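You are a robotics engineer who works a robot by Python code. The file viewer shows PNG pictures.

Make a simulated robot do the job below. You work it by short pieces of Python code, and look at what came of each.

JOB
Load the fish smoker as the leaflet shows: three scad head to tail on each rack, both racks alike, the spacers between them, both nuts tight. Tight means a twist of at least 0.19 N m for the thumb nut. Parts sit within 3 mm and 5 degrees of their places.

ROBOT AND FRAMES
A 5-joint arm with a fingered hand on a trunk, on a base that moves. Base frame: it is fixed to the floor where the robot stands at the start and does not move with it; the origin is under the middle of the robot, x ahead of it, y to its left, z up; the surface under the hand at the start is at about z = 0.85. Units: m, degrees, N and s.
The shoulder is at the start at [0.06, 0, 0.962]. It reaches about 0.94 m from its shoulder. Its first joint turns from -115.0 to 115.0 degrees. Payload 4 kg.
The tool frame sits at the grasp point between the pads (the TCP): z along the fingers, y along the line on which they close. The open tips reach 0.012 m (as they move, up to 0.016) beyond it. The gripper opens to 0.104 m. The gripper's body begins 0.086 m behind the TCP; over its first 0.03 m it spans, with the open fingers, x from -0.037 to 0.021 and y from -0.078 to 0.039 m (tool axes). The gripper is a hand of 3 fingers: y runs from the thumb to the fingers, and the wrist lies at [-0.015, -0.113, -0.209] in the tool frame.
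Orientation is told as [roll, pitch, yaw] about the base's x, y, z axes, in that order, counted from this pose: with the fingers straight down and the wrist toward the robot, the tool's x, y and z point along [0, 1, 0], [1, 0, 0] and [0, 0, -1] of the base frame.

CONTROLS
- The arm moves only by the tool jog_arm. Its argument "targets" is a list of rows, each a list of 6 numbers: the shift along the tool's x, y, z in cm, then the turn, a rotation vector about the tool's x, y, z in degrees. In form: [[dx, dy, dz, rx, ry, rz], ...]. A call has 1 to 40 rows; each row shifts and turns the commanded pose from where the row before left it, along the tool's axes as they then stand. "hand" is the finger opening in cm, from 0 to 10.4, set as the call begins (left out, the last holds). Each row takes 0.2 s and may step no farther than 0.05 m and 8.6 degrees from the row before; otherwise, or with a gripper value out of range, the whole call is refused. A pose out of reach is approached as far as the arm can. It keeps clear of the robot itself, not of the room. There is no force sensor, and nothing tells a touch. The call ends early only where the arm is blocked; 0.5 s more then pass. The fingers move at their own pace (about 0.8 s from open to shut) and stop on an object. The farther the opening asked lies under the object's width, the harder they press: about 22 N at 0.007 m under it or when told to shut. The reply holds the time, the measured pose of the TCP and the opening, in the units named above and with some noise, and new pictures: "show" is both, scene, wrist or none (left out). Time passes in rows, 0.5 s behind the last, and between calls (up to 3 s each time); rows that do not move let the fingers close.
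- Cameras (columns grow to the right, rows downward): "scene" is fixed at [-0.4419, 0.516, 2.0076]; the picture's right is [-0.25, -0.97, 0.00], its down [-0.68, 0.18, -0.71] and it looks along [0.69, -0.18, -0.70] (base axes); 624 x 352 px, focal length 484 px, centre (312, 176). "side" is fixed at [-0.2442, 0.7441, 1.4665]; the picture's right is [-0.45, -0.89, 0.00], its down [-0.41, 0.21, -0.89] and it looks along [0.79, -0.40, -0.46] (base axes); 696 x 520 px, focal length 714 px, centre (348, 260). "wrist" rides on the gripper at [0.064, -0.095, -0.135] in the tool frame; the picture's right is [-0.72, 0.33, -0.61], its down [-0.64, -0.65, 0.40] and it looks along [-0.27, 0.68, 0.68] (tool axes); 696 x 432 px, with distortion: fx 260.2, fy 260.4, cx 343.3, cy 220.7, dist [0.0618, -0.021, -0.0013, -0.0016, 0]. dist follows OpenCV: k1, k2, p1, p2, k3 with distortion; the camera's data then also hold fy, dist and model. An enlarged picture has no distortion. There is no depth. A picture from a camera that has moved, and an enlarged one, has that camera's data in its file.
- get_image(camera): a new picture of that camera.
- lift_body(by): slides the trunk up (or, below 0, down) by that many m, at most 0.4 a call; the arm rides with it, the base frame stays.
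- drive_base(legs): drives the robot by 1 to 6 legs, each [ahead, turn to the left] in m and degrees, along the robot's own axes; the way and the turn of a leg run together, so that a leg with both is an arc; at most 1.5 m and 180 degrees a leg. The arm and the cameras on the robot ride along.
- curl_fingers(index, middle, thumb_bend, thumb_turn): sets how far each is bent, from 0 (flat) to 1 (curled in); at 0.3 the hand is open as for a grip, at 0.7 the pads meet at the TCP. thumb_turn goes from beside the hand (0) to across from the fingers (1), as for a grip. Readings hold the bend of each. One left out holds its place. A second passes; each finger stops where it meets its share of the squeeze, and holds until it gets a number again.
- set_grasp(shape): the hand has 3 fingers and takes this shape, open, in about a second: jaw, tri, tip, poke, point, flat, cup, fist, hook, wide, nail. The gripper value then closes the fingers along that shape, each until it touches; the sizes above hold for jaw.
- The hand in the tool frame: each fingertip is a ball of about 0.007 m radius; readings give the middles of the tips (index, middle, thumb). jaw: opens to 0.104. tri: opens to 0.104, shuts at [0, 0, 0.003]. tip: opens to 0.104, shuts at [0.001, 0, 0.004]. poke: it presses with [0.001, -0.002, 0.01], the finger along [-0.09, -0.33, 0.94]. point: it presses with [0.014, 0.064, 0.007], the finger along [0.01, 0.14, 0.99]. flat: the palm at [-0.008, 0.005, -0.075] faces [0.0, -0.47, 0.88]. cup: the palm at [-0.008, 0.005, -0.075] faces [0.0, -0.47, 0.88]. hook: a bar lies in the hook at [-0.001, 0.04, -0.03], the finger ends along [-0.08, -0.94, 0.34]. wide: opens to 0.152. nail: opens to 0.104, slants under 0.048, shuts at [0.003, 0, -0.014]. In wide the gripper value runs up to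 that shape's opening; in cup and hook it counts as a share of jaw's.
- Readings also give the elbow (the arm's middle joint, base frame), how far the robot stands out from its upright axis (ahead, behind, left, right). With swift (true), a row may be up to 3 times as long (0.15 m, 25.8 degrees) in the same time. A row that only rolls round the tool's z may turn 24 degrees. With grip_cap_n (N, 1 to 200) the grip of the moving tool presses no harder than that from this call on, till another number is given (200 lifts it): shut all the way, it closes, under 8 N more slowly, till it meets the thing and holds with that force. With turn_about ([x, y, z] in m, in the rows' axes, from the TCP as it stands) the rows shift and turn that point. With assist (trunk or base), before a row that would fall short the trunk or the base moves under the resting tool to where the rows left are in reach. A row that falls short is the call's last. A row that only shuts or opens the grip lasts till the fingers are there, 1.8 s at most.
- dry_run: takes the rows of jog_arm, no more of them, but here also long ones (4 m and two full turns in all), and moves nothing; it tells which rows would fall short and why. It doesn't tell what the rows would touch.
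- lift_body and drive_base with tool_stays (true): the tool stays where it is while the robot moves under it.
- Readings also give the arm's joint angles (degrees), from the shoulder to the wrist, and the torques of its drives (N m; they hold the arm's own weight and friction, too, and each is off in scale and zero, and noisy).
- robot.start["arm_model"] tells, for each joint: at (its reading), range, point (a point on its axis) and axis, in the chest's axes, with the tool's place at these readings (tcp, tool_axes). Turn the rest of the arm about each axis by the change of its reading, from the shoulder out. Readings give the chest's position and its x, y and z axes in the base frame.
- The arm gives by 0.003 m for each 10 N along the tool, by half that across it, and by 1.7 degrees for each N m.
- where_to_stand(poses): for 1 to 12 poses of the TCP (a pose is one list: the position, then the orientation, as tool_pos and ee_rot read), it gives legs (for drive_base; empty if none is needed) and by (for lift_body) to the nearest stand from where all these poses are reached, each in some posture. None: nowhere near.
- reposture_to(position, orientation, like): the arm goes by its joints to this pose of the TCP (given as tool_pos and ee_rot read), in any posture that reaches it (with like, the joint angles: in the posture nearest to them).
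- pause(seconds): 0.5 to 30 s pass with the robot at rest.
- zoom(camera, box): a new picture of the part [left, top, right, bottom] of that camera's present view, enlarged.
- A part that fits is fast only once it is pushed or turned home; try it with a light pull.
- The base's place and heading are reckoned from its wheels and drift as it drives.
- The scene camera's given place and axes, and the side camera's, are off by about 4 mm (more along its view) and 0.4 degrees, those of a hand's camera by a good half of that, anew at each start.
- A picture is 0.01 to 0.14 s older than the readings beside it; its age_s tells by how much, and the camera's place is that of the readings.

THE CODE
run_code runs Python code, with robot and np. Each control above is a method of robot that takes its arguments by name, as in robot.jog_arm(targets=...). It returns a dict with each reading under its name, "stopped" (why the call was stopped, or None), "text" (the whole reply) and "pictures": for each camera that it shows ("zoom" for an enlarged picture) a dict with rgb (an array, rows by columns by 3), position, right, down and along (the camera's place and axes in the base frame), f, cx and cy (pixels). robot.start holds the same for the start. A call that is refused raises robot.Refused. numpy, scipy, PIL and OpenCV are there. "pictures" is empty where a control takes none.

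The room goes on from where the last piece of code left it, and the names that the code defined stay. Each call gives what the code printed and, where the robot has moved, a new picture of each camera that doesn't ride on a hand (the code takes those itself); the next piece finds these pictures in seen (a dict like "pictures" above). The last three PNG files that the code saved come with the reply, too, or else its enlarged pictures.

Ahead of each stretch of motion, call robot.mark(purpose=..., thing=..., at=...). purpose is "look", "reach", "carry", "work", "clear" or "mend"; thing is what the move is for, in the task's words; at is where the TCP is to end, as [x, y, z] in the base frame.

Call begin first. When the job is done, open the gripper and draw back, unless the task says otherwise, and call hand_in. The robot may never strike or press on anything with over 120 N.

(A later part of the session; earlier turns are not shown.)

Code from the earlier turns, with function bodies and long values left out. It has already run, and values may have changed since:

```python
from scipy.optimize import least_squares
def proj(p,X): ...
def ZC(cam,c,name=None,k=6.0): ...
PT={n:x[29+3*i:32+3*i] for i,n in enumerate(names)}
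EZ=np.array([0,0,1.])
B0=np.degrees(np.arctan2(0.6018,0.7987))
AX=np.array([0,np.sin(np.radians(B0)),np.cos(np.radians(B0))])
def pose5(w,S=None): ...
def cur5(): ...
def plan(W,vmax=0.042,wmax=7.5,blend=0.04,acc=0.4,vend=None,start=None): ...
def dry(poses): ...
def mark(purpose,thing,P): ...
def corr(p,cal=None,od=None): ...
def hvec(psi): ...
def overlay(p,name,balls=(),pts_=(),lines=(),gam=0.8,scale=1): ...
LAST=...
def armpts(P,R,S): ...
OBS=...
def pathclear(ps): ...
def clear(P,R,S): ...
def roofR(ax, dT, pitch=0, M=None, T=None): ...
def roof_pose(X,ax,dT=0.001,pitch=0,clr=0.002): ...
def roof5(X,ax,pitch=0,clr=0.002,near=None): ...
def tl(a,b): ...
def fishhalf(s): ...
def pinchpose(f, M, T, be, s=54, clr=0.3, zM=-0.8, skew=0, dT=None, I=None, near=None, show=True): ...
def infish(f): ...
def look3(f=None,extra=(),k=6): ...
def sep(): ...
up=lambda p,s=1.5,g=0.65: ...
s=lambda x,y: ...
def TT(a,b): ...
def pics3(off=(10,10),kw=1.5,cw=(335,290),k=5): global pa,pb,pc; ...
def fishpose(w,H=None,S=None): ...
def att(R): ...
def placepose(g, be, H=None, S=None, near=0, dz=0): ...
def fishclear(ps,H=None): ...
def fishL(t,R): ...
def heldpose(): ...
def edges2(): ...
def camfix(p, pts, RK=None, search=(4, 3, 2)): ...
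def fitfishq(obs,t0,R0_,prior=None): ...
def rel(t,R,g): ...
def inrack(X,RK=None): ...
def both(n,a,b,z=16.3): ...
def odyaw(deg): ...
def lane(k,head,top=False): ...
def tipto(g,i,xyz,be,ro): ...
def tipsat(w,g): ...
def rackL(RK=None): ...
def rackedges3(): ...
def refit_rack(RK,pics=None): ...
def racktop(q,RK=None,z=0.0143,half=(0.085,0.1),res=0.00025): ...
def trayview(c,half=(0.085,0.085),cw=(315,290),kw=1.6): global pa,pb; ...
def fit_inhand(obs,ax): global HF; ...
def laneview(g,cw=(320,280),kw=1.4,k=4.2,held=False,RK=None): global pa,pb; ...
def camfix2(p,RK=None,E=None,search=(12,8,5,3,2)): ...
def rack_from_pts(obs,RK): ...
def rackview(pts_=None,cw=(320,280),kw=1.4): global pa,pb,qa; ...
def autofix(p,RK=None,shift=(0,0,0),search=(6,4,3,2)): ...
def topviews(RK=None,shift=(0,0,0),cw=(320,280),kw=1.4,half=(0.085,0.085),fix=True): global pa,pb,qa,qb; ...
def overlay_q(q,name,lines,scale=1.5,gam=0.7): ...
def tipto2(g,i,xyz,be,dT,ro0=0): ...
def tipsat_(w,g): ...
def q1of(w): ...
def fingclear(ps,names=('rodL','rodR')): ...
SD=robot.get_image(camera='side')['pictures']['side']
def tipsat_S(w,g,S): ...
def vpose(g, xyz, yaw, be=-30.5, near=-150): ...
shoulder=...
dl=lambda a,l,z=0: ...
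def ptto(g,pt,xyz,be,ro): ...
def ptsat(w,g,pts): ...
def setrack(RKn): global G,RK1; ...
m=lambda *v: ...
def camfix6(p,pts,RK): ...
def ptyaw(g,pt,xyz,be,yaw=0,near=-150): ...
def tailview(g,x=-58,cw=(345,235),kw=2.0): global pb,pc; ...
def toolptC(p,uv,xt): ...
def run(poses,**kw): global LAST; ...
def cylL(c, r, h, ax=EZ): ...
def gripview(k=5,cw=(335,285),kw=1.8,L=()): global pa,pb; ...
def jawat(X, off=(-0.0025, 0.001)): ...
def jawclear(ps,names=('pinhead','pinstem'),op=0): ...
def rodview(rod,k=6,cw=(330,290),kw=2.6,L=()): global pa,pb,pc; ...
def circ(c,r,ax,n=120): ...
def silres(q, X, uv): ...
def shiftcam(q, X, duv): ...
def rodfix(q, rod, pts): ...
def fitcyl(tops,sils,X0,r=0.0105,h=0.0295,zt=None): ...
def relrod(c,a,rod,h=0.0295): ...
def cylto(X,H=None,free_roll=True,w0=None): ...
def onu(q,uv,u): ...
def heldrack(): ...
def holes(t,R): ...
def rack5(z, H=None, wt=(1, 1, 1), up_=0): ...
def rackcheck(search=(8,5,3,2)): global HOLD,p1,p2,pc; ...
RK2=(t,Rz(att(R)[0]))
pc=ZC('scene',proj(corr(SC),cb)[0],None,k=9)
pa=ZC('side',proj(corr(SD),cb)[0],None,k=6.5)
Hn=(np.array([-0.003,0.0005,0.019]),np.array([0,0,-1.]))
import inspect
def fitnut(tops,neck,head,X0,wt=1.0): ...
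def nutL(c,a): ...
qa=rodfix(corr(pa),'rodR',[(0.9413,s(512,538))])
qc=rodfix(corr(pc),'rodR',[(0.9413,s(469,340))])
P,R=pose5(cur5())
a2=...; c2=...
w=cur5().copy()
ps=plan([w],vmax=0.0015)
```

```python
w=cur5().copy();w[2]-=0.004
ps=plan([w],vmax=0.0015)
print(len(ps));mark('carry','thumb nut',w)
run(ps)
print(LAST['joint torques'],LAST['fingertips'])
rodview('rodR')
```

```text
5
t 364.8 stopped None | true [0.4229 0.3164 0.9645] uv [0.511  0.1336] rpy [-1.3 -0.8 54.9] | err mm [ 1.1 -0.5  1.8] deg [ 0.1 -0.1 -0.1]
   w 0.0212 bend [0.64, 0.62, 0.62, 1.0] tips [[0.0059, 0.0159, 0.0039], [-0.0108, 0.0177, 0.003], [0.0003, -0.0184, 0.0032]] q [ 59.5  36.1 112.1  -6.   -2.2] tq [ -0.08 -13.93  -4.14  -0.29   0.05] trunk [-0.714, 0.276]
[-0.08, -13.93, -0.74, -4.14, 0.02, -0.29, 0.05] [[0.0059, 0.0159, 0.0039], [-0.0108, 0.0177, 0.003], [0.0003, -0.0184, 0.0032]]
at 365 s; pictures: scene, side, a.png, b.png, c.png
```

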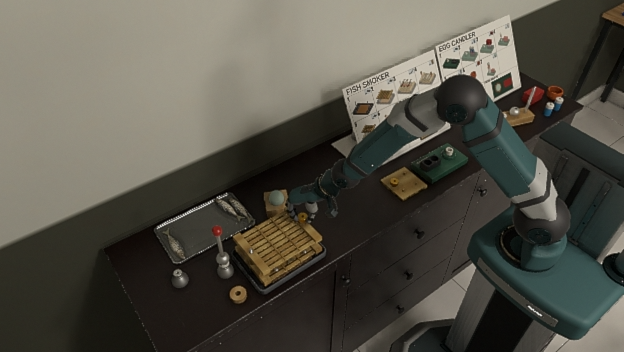

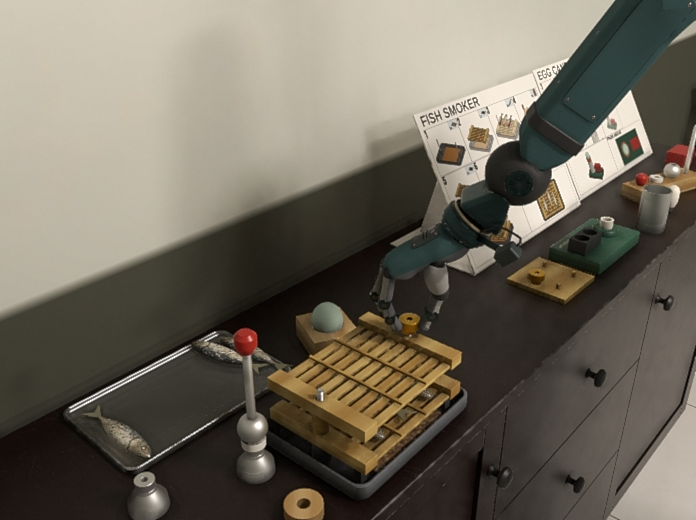

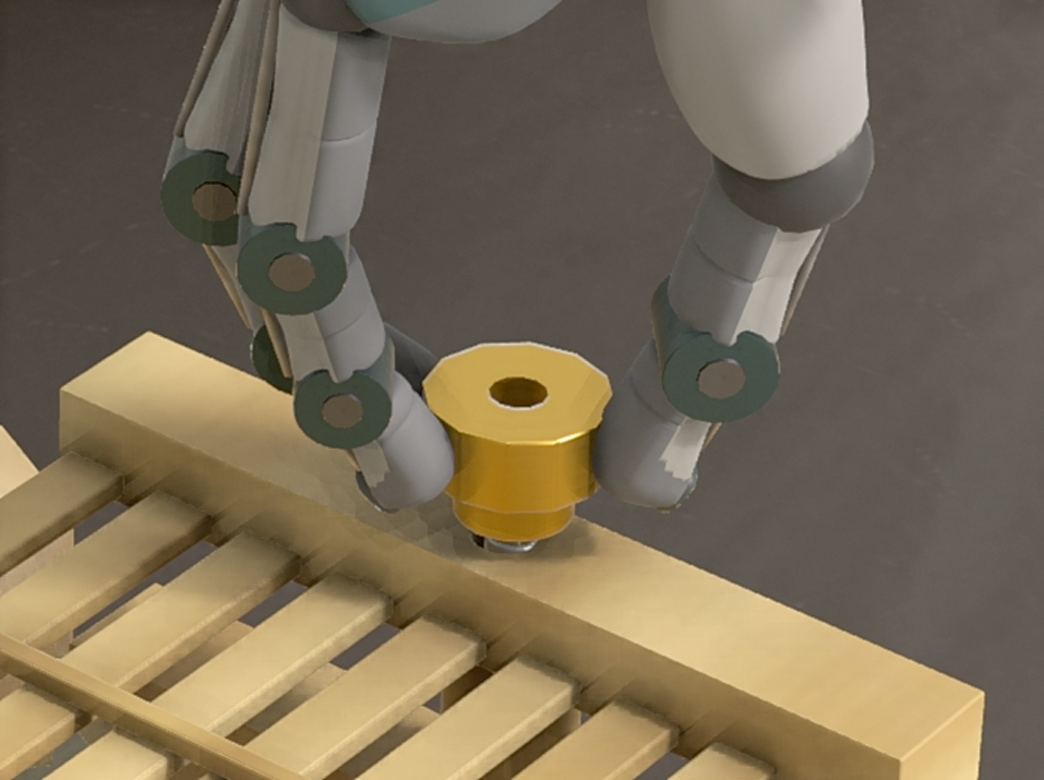

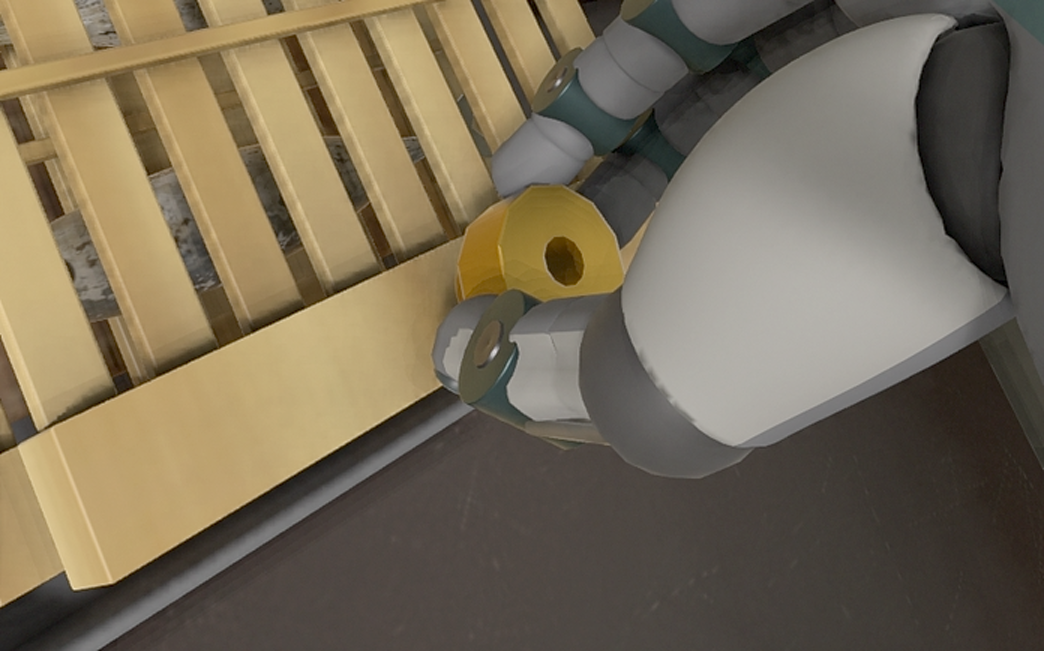

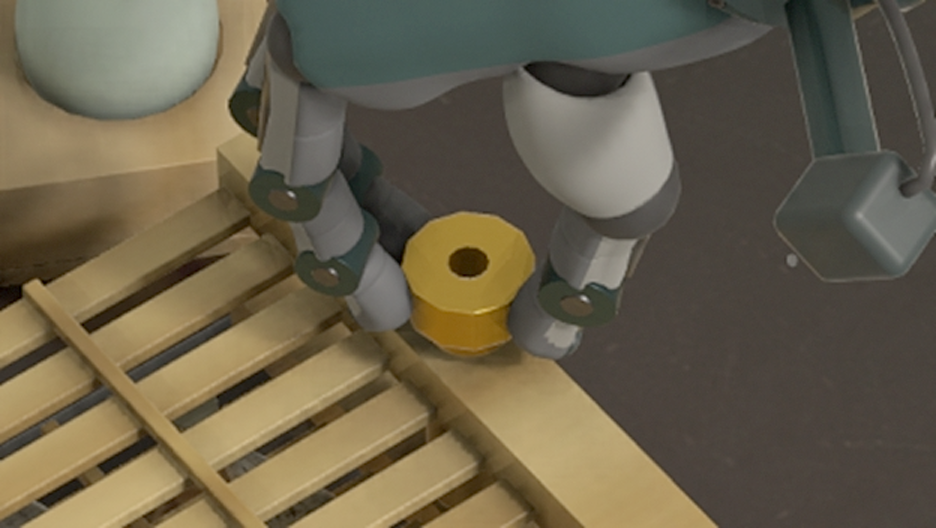

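```python
def nutz(uv,rod,p=None):
    q=corr(p or pa);zs=np.linspace(0.955,0.985,601);pr=proj(q,np.c_[np.tile(PT[rod][:2],(601,1)),zs]);i=np.argmin(abs(pr[:,1]-uv[1]));print('nut top z %.4f gap %.2f mm, col err %.1f px'%(zs[i],1000*(zs[i]-0.9613),uv[0]-pr[i,0]));return zs[i]
nutz(s(518,392.5),'rodR')
def twistpose(C,ro,g,dip=0.0,w0=None):
    w0=cur5() if w0 is None else w0
    def e(v):
        P,R=pose5(np.r_[v,ro]);return np.r_[1000*(P+R@g-C),100*(R[2,1]+np.sin(np.radians(dip)))]
    return np.r_[least_squares(e,w0[:4],x_scale=[1e-3]*3+[1]).x,ro]
def yawof(w): R=pose5(w)[1];return np.degrees(np.arctan2(R[1,1],R[0,1]))
P,R=pose5(cur5());gJ=R.T@(np.r_[PT['rodR'][:2],P[2]-0.0033]-P);print(gJ)
C0=P+R@gJ
for ro in (-50,-40,-30,-20,-2,10,20,30,40,50):
    w=twistpose(C0,ro,gJ);R_=pose5(w)[1];print(ro,w.round(4),'yaw %.1f'%yawof(w),'tilt %.1f'%np.degrees(np.arcsin(R_[2,0])))
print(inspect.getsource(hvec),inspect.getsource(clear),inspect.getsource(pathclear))
print(OBS)
```

```text
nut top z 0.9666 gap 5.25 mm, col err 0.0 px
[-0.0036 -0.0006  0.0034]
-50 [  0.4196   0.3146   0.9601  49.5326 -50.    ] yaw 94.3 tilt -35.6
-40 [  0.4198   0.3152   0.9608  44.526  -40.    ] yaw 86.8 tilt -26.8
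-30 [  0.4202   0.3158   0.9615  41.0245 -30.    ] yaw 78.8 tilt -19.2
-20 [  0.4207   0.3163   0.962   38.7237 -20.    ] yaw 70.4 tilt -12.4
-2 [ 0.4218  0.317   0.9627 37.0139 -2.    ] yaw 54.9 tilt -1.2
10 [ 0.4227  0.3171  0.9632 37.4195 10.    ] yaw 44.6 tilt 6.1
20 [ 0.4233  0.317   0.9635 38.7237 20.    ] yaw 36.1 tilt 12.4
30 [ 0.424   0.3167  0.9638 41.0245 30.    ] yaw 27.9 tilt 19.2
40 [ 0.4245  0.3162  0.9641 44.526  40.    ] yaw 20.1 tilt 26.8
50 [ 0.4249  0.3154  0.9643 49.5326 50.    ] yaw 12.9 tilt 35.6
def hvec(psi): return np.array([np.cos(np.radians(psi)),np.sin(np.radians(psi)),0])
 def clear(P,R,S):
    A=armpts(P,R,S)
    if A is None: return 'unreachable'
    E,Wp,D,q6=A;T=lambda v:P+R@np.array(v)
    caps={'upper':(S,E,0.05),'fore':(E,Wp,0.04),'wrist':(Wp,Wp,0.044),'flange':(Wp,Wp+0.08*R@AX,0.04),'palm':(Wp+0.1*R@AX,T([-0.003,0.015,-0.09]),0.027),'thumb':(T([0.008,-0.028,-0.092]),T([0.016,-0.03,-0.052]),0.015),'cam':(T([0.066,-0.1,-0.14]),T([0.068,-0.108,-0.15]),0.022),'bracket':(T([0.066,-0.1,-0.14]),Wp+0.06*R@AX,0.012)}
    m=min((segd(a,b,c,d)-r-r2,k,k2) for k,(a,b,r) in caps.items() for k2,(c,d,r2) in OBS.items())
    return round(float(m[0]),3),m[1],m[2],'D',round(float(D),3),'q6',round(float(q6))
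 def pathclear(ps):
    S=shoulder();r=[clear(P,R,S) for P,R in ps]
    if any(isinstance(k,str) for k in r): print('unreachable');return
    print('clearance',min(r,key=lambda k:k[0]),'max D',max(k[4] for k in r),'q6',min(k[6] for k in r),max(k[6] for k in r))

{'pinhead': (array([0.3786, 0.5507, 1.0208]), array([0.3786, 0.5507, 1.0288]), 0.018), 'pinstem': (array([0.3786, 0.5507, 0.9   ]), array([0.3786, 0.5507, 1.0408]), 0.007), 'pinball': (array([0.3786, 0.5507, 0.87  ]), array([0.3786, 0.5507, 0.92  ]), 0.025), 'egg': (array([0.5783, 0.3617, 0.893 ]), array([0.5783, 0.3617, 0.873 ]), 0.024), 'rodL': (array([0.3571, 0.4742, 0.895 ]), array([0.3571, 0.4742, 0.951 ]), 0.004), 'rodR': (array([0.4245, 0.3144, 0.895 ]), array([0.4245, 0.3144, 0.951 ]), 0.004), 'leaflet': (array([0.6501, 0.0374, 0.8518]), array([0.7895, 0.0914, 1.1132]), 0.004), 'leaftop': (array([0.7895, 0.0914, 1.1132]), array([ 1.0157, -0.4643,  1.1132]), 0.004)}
at 365 s; pictures: none, as the robot has not moved
```

```python
ws=[];w=cur5()
for ro,dz in zip(np.linspace(2,34,9),np.linspace(0,0.0007,9)):
    w=twistpose(C0-[0,0,dz],ro,gJ,w0=w);ws.append(w)
ps=[pose5(w) for w in ws]
pathclear(ps)
if dry(ps):
    mark('work','thumb nut',ws[-1]);run(ps)
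print(LAST['joint torques'],LAST['fingertips'])
rodview('rodR')
```

```text
clearance (0.054, 'thumb', 'rodR', 'D', 0.451, 'q6', 1) max D 0.451 q6 -10 1
9 rows: every row is in reach
t 366.9 stopped None | true [0.4247 0.3166 0.9636] uv [0.5128 0.1331] rpy [21.7 -0.3 25. ] | err mm [0.5 0.1 0.4] deg [-0.2 -0.4  0.2]
   w 0.021 bend [0.63, 0.63, 0.63, 1.0] tips [[0.0056, 0.0172, 0.004], [-0.0108, 0.0177, 0.003], [0.001, -0.0187, 0.0034]] q [ 61.5  36.2 117.3 -15.8  33.5] tq [  1.43 -12.04  -2.21   0.09   0.01] trunk [-0.714, 0.276]
[1.43, -12.04, -0.28, -2.21, 0.02, 0.09, 0.01] [[0.0056, 0.0172, 0.004], [-0.0108, 0.0177, 0.003], [0.001, -0.0187, 0.0034]]
at 367 s; pictures: scene, side, a.png, b.png, c.png
```

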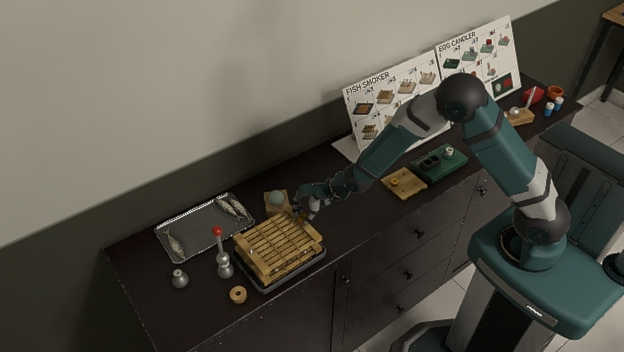

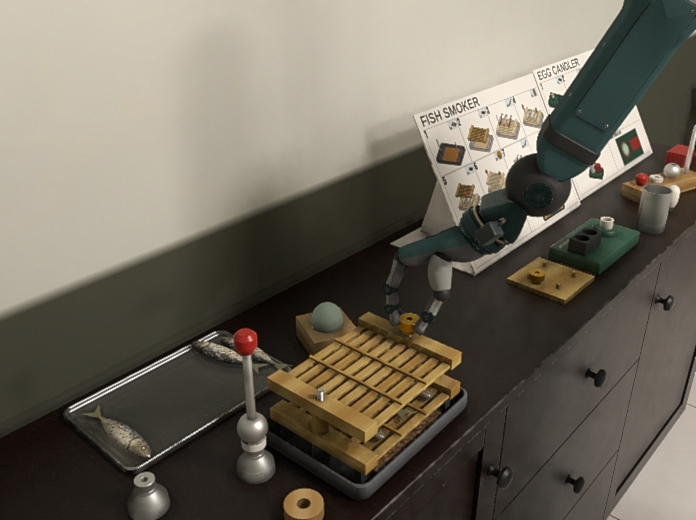

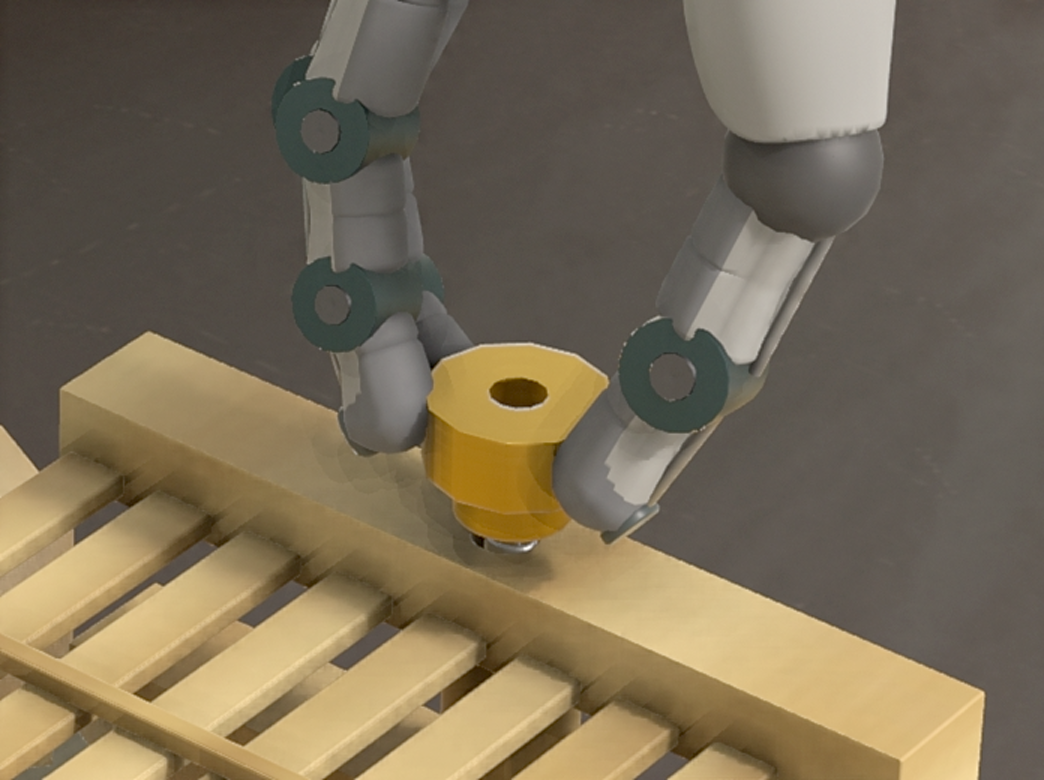

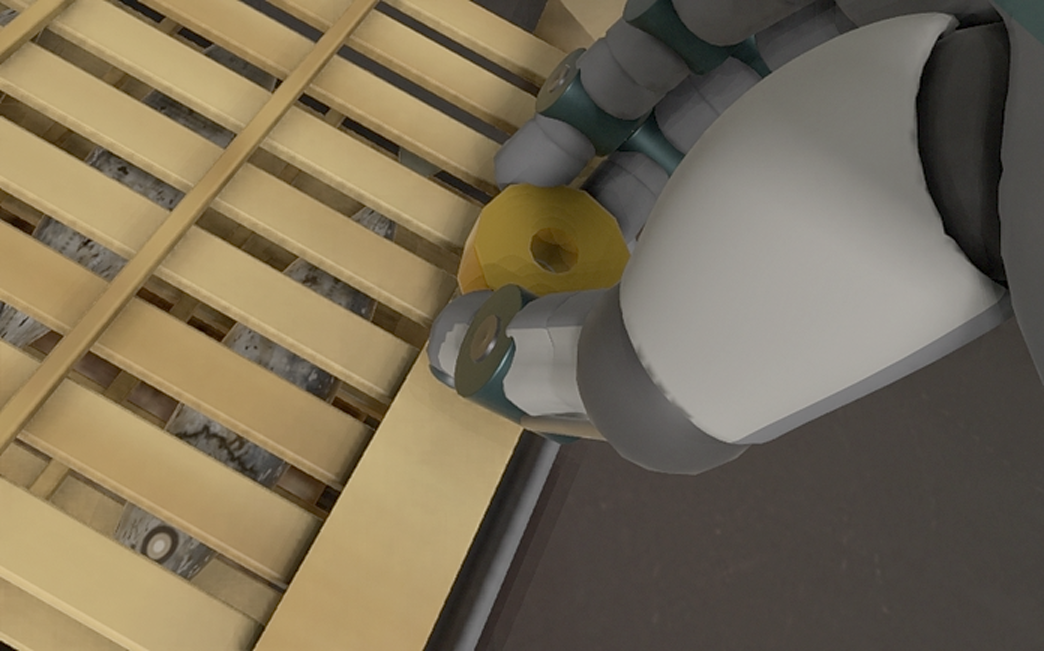

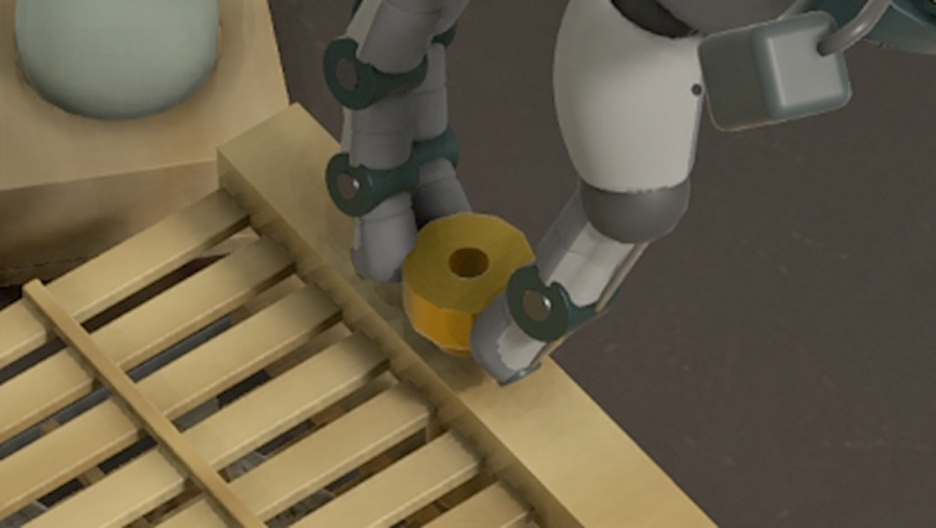

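```python
nutz(s(518,393),'rodR')
def pokeat(X,pt=(0.001,-0.002,0.010),be=None,ro=0.0):
    w=np.r_[X,B0 if be is None else be,ro]
    for i in range(5): w[:3]=X-pose5(w)[1]@np.array(pt)
    return w
def ring(rod,th,r,z): return np.r_[PT[rod][:2]+r*hvec(th)[:2],z]
w0=cur5();wA=w0.copy();wA[2]+=0.0015
wB=w0.copy();wB[2]+=0.012;wB[3]=40;wB[4]=24
th0=143.0
wC=pokeat(ring('rodR',th0,0.010,0.9666+0.008))
ps=[pose5(wA),pose5(wA)]+plan([wB,wC],start=wA,blend=0.008)
print(len(ps),wC)
mark('clear','thumb nut',wC)
if dry(ps): run(ps,hand=3.8,grip_cap_n=200)
LAST=robot.set_grasp(shape='poke');print(LAST['text'])
rodview('rodR')
```

```text
nut top z 0.9664 gap 5.15 mm, col err 0.0 px
9 [ 0.4185  0.3214  0.9846 36.9971  0.    ]
9 rows: every row is in reach
t 369.2 stopped None | true [0.4188 0.321  0.9852] uv [0.5089 0.1394] rpy [-0.1  0.  53.9] | err mm [ 0.3 -0.4  0.6] deg [-0.1 -0.1  0.1]
   w 0.0389 bend [0.56, 0.55, 0.55, 1.0] tips [[0.0057, 0.0267, 0.0038], [-0.0113, 0.0257, 0.0043], [0.0, -0.0266, 0.0032]] q [ 59.   33.6 111.5  -2.2  -0.2] tq [  0.13 -14.86  -5.08  -0.51   0.13] trunk [-0.714, 0.276]
time_s: 370.8
tool_pos: [0.4386, 0.2909, 0.985]
ee_rot: [-0.1, -0.1, 50.5]
width: 0.0
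shape: poke
bend: [0.7, 0.91, 1.0, 0.93]
fingertips: [[0.0021, 0.0028, 0.0036], [-0.0088, -0.0032, -0.0453], [0.0114, 0.0016, -0.0387]]
joint angles: [59.0, 33.6, 0.0, 111.5, 0.0, -2.2, -0.1]
joint torques: [0.29, -15.13, -0.77, -4.55, 0.01, -0.49, 0.09]
elbow: [0.2288, 0.0141, 1.4636]
trunk travel left (down, up): [-0.714, 0.276]
robot x, y, heading: [0.1118, -0.209, 109.6]
stands out: [0.404, 0.286, 0.326, 0.525]
chest position: [0.1076, -0.211, 1.2015]
chest axes: [[-0.3299, 0.944, 0.0], [-0.944, -0.3299, 0.0001], [0.0, 0.0, 1.0]]
at 371 s; pictures: scene, side, a.png, b.png, c.png
```

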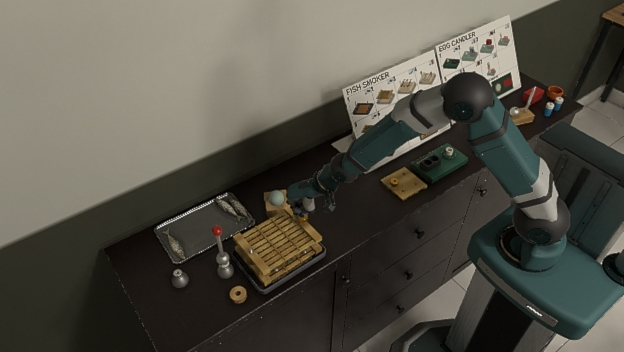

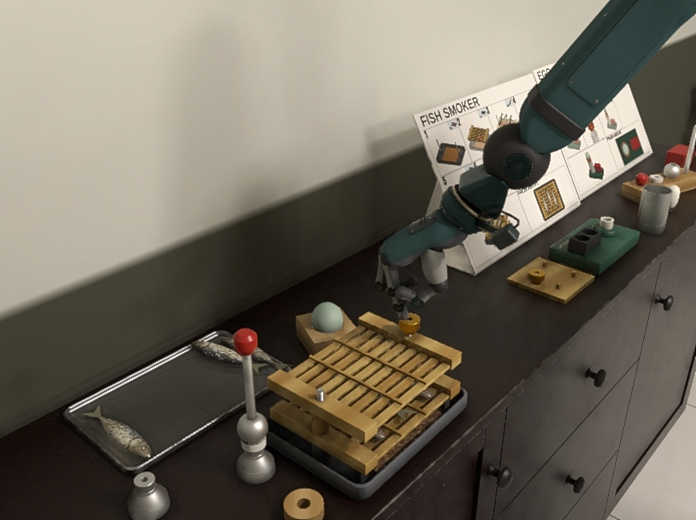

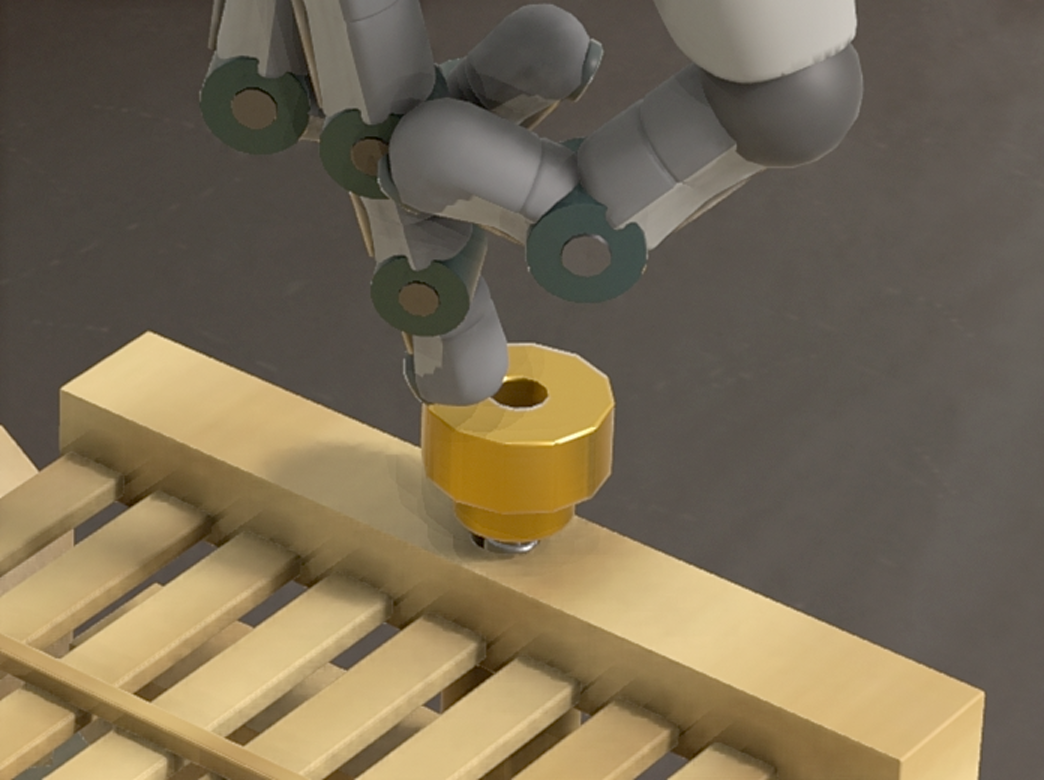

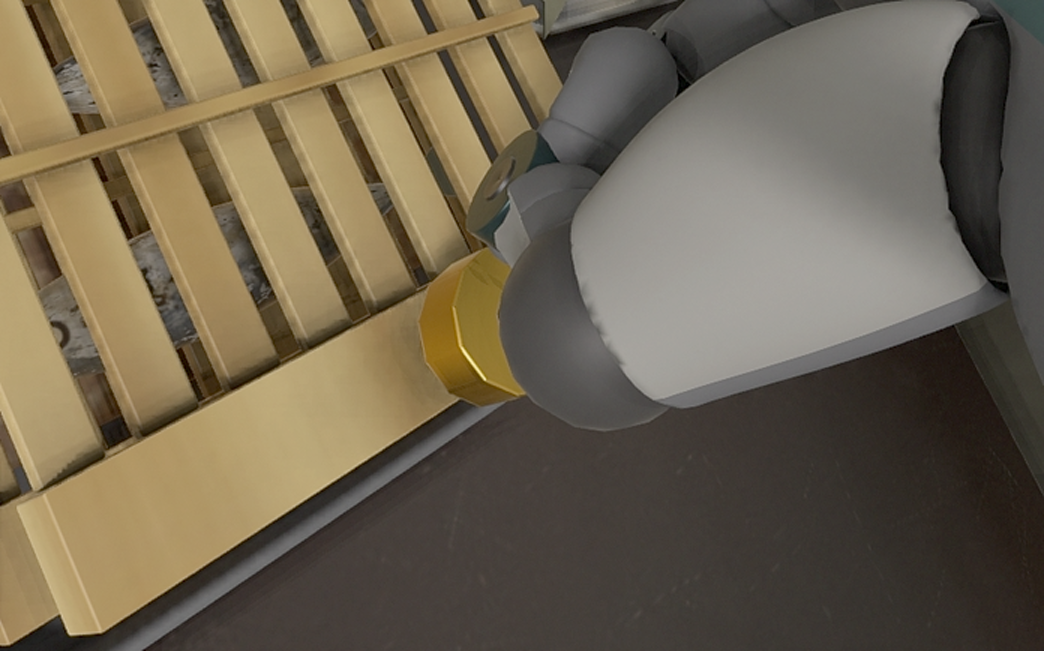

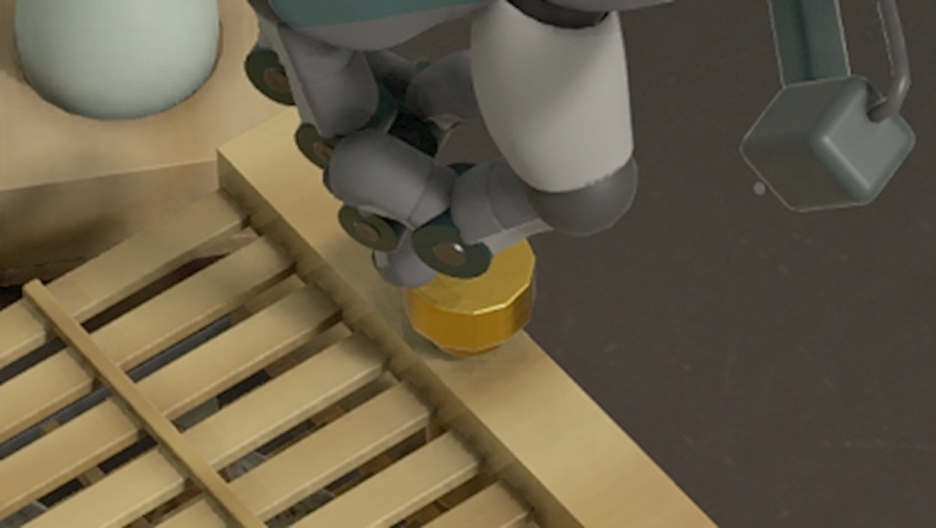

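```python
PK=(0.0018,0.002,0.0106)
def crank(rod,th0,turns,z0,z1,r=0.0098,step=30.0,lead=True):
    n=int(round(turns*360/step));ths=th0-np.arange(1,n+1)*turns*360/n
    return [pose5(pokeat(ring(rod,t,r,z0+(z1-z0)*(i+1)/n),PK)) for i,t in enumerate(ths)],ths[-1]
P,R=pose5(cur5());X=P+R@np.array(PK);d=X[:2]-PT['rodR'][:2];thc=np.degrees(np.arctan2(d[1],d[0]));print(thc,np.linalg.norm(d),X[2])
zt=0.9665-0.0015
ps=[pose5(pokeat(ring('rodR',thc,0.0098,z),PK)) for z in (0.9705,0.967,zt)]
ps2,th1=crank('rodR',thc,1,zt,zt-0.001)
ps+=[ps[-1]]+ps2
if dry(ps):
    mark('work','thumb nut',ps[-1][0]);run(ps)
print(LAST['joint torques'],LAST['fingertips'])
rodview('rodR')
```

```text
122.81820969630088 0.011562878972614916 0.9740001476085886
16 rows: every row is in reach
t 374.5 stopped None | true [0.4211 0.3169 0.9743] uv [0.5095 0.1347] rpy [-0.1  0.2 53.4] | err mm [ 1.7 -3.  -0.3] deg [-0.2  0.  -0.2]
   w 0.0 bend [0.72, 0.93, 1.0, 1.0] tips [[0.0032, -0.0043, 0.0009], [-0.0091, -0.0043, -0.0473], [0.0058, -0.0031, -0.0403]] q [ 59.4  34.9 111.4  -3.1  -0.2] tq [ -3.82 -14.63  -5.44  -0.94   0.43] trunk [-0.714, 0.276]
[-3.82, -14.63, -0.27, -5.44, -0.08, -0.94, 0.43] [[0.0032, -0.0043, 0.0009], [-0.0091, -0.0043, -0.0473], [0.0058, -0.0031, -0.0403]]
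at 374 s; pictures: scene, side, a.png, b.png, c.png
```

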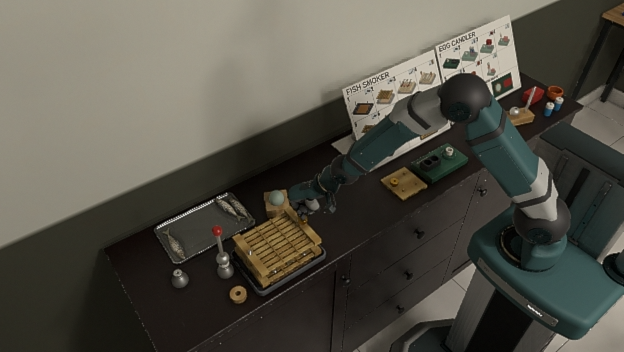

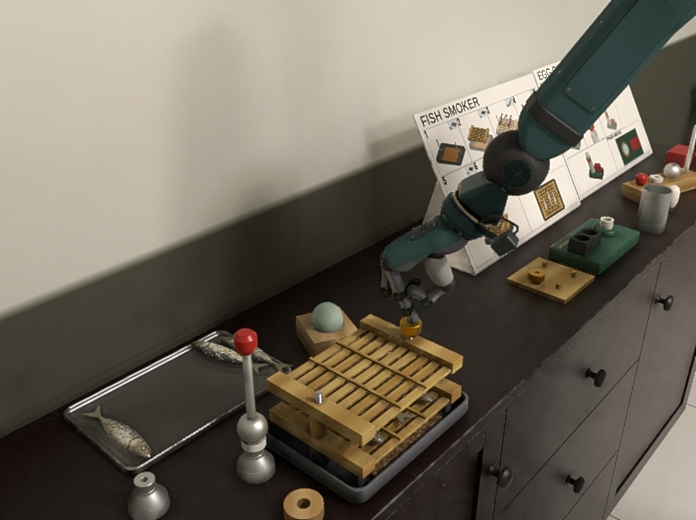

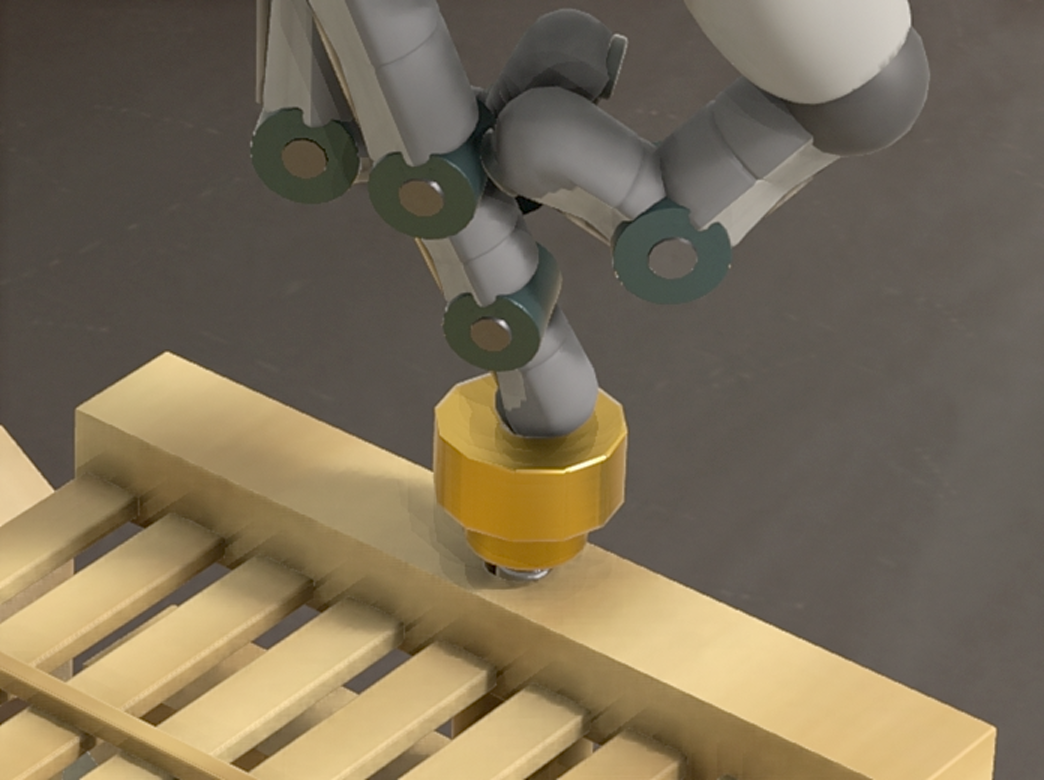

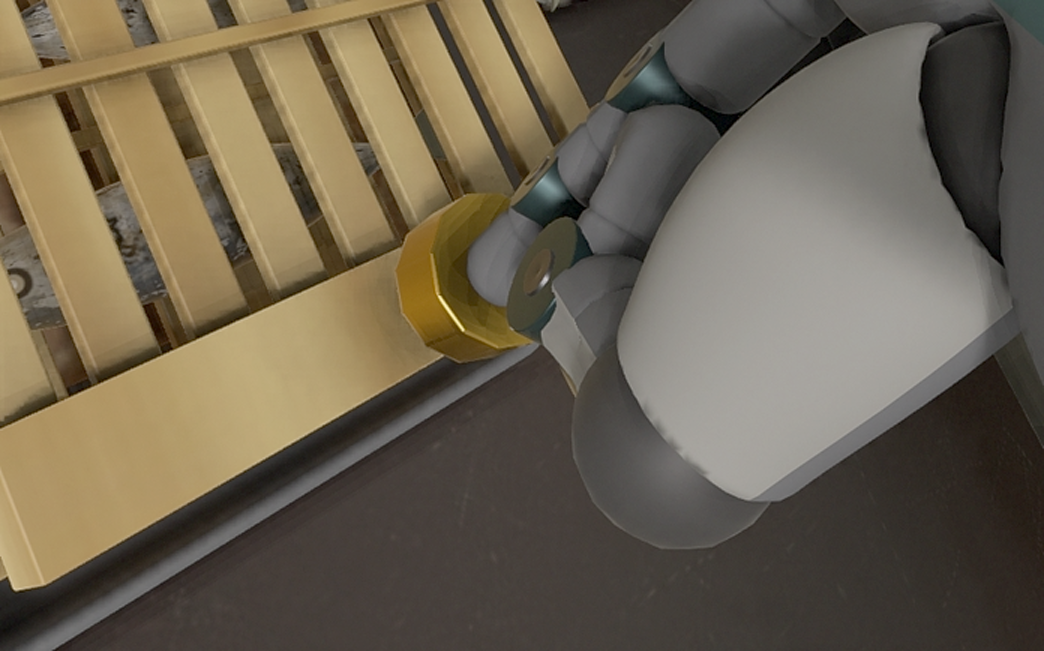

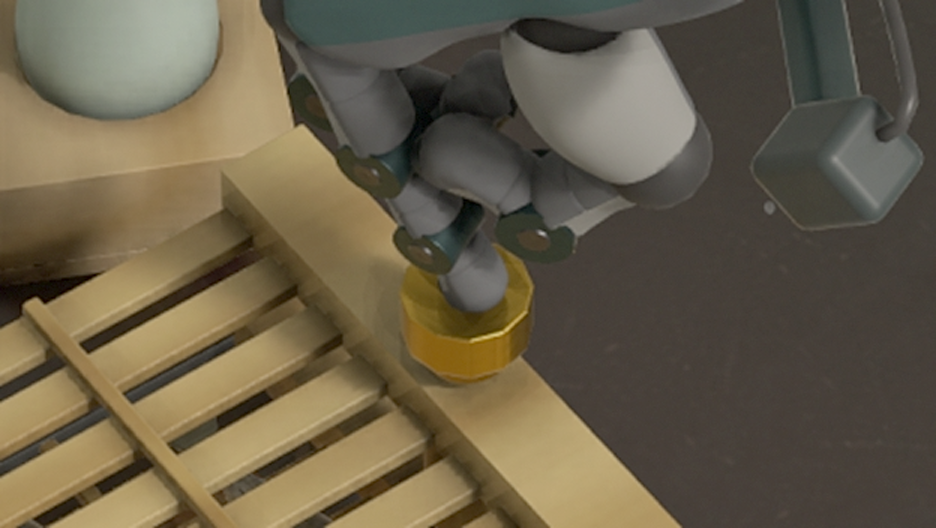

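```python
print(robot.start['arm_model'])
def jac(pt=(0,0,0.01)):
    P,R=pose5(cur5());S=shoulder();E,Wp,D,q6=armpts(P,R,S);X=P+R@np.array(pt)
    h=(Wp-S)*[1,1,0];h/=np.linalg.norm(h);n=np.cross(EZ,h)
    ax=[EZ,n,n,n,R@AX];pp=[S,S,E,Wp,Wp]
    return np.array([np.r_[np.cross(a_,X-p_),a_] for a_,p_ in zip(ax,pp)])
J=jac();print(J.round(3))
tq=lambda r=None:np.array((r or LAST)['joint torques'])[[0,1,3,5,6]]
dt=tq()-np.array([0.1,-15.2,-4.85,-0.53,0.11])
Wt=1/np.array([0.3,0.5,0.25,0.05,0.04])
F=np.linalg.lstsq(-J[:,:3]*Wt[:,None],dt*Wt,rcond=None)[0];print(dt,F,-J[:,:3]@F, pose5(cur5())[1].T@F)
```

```text
{'at': [-0.32, 28.92, 0.0, 38.43, 0.0, 75.65, 0.26], 'range': [[-112.0, 112.0], [-18.0, 155.0], [0.0, 0.0], [2.0, 147.0], [0.0, 0.0], [-115.0, 115.0], [-172.0, 172.0]], 'point': [[0.06, -0.0001, -0.0999], [0.06, -0.0001, 0.0001], [0.1092, 0.0002, 0.0892], [0.2568, 0.001, 0.279], [0.3471, 0.0015, 0.3572], [0.5697, 0.0028, 0.4501], [0.6118, 0.003, 0.3942]], 'axis': [[0.0, 0.0001, -1.0], [-0.0057, 1.0, 0.0001], [0.0, 0.0, 0.0], [-0.0057, 1.0, 0.0001], [0.0, 0.0, 0.0], [-0.0057, 1.0, 0.0001], [0.6019, 0.0035, -0.7986]], 'slides': [False, False, False, False, False, False, False], 'tcp': [0.6831, 0.0187, 0.2409], 'tool_axes': [[-0.002, 1.0, 0.0029], [1.0, 0.002, 0.0001], [0.0001, 0.0029, -1.0]]}
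[[-0.463  0.322  0.     0.     0.     1.   ]
 [-0.141 -0.191 -0.564 -0.805  0.593  0.   ]
 [-0.293 -0.398 -0.34  -0.805  0.593  0.   ]
 [-0.13  -0.177 -0.113 -0.805  0.593  0.   ]
 [-0.026  0.034  0.009  0.357  0.485 -0.799]]
[-3.92  0.57 -0.59 -0.41  0.32] [-4.6317 -0.2499  1.9041] [-2.0659  0.3758 -0.8103 -0.4302 -0.1299] [ 3.5805 -2.95   -1.9021]
at 374 s; pictures: none, as the robot has not moved
```

```python
def jac(pt=(0,0,0.01)):
    P,R=pose5(cur5());S=shoulder();E,Wp,D,q6=armpts(P,R,S);X=P+R@np.array(pt)
    h=(Wp-S)*[1,1,0];h/=np.linalg.norm(h);n=np.cross(EZ,h)
    ax=[-EZ,n,n,n,R@AX];pp=[S,S,E,Wp,Wp]
    return np.array([np.r_[np.cross(a_,X-p_),a_] for a_,p_ in zip(ax,pp)])
def force(t0,pt=(0,0,0.01),t=None):
    J=jac(pt);dt=(tq() if t is None else t)-np.array(t0);Wt=1/np.array([0.3,0.5,0.25,0.05,0.04])
    F=np.linalg.lstsq(-J[:,:3]*Wt[:,None],dt*Wt,rcond=None)[0];print('force on hand: world',F.round(1),'tool',(pose5(cur5())[1].T@F).round(1),'res',(dt+J[:,:3]@F).round(2));return F
force([0.1,-15.2,-4.85,-0.53,0.11])
pa=ZC('side',proj(corr(SD),RK2[0])[0]+[0,0],None,k=3.0);overlay(pa,'a.png',lines=rackL(RK2),scale=1.5,gam=0.7)
pb=ZC('side',proj(corr(SD),PT['rodR']+[0,0,0.015])[0],None,k=10);overlay(pb,'b.png',scale=1.5,gam=0.6)
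pc=ZC('wrist',(330,190),None,k=5);overlay(pc,'c.png',scale=1.5,gam=0.6)
```

```text
force on hand: world [ 3.9 -6.7  2.4] tool [-7.1 -3.1 -2.4] res [ 0.04 -0.08  0.11 -0.01  0.01]
at 374 s; pictures: a.png, b.png, c.png
```

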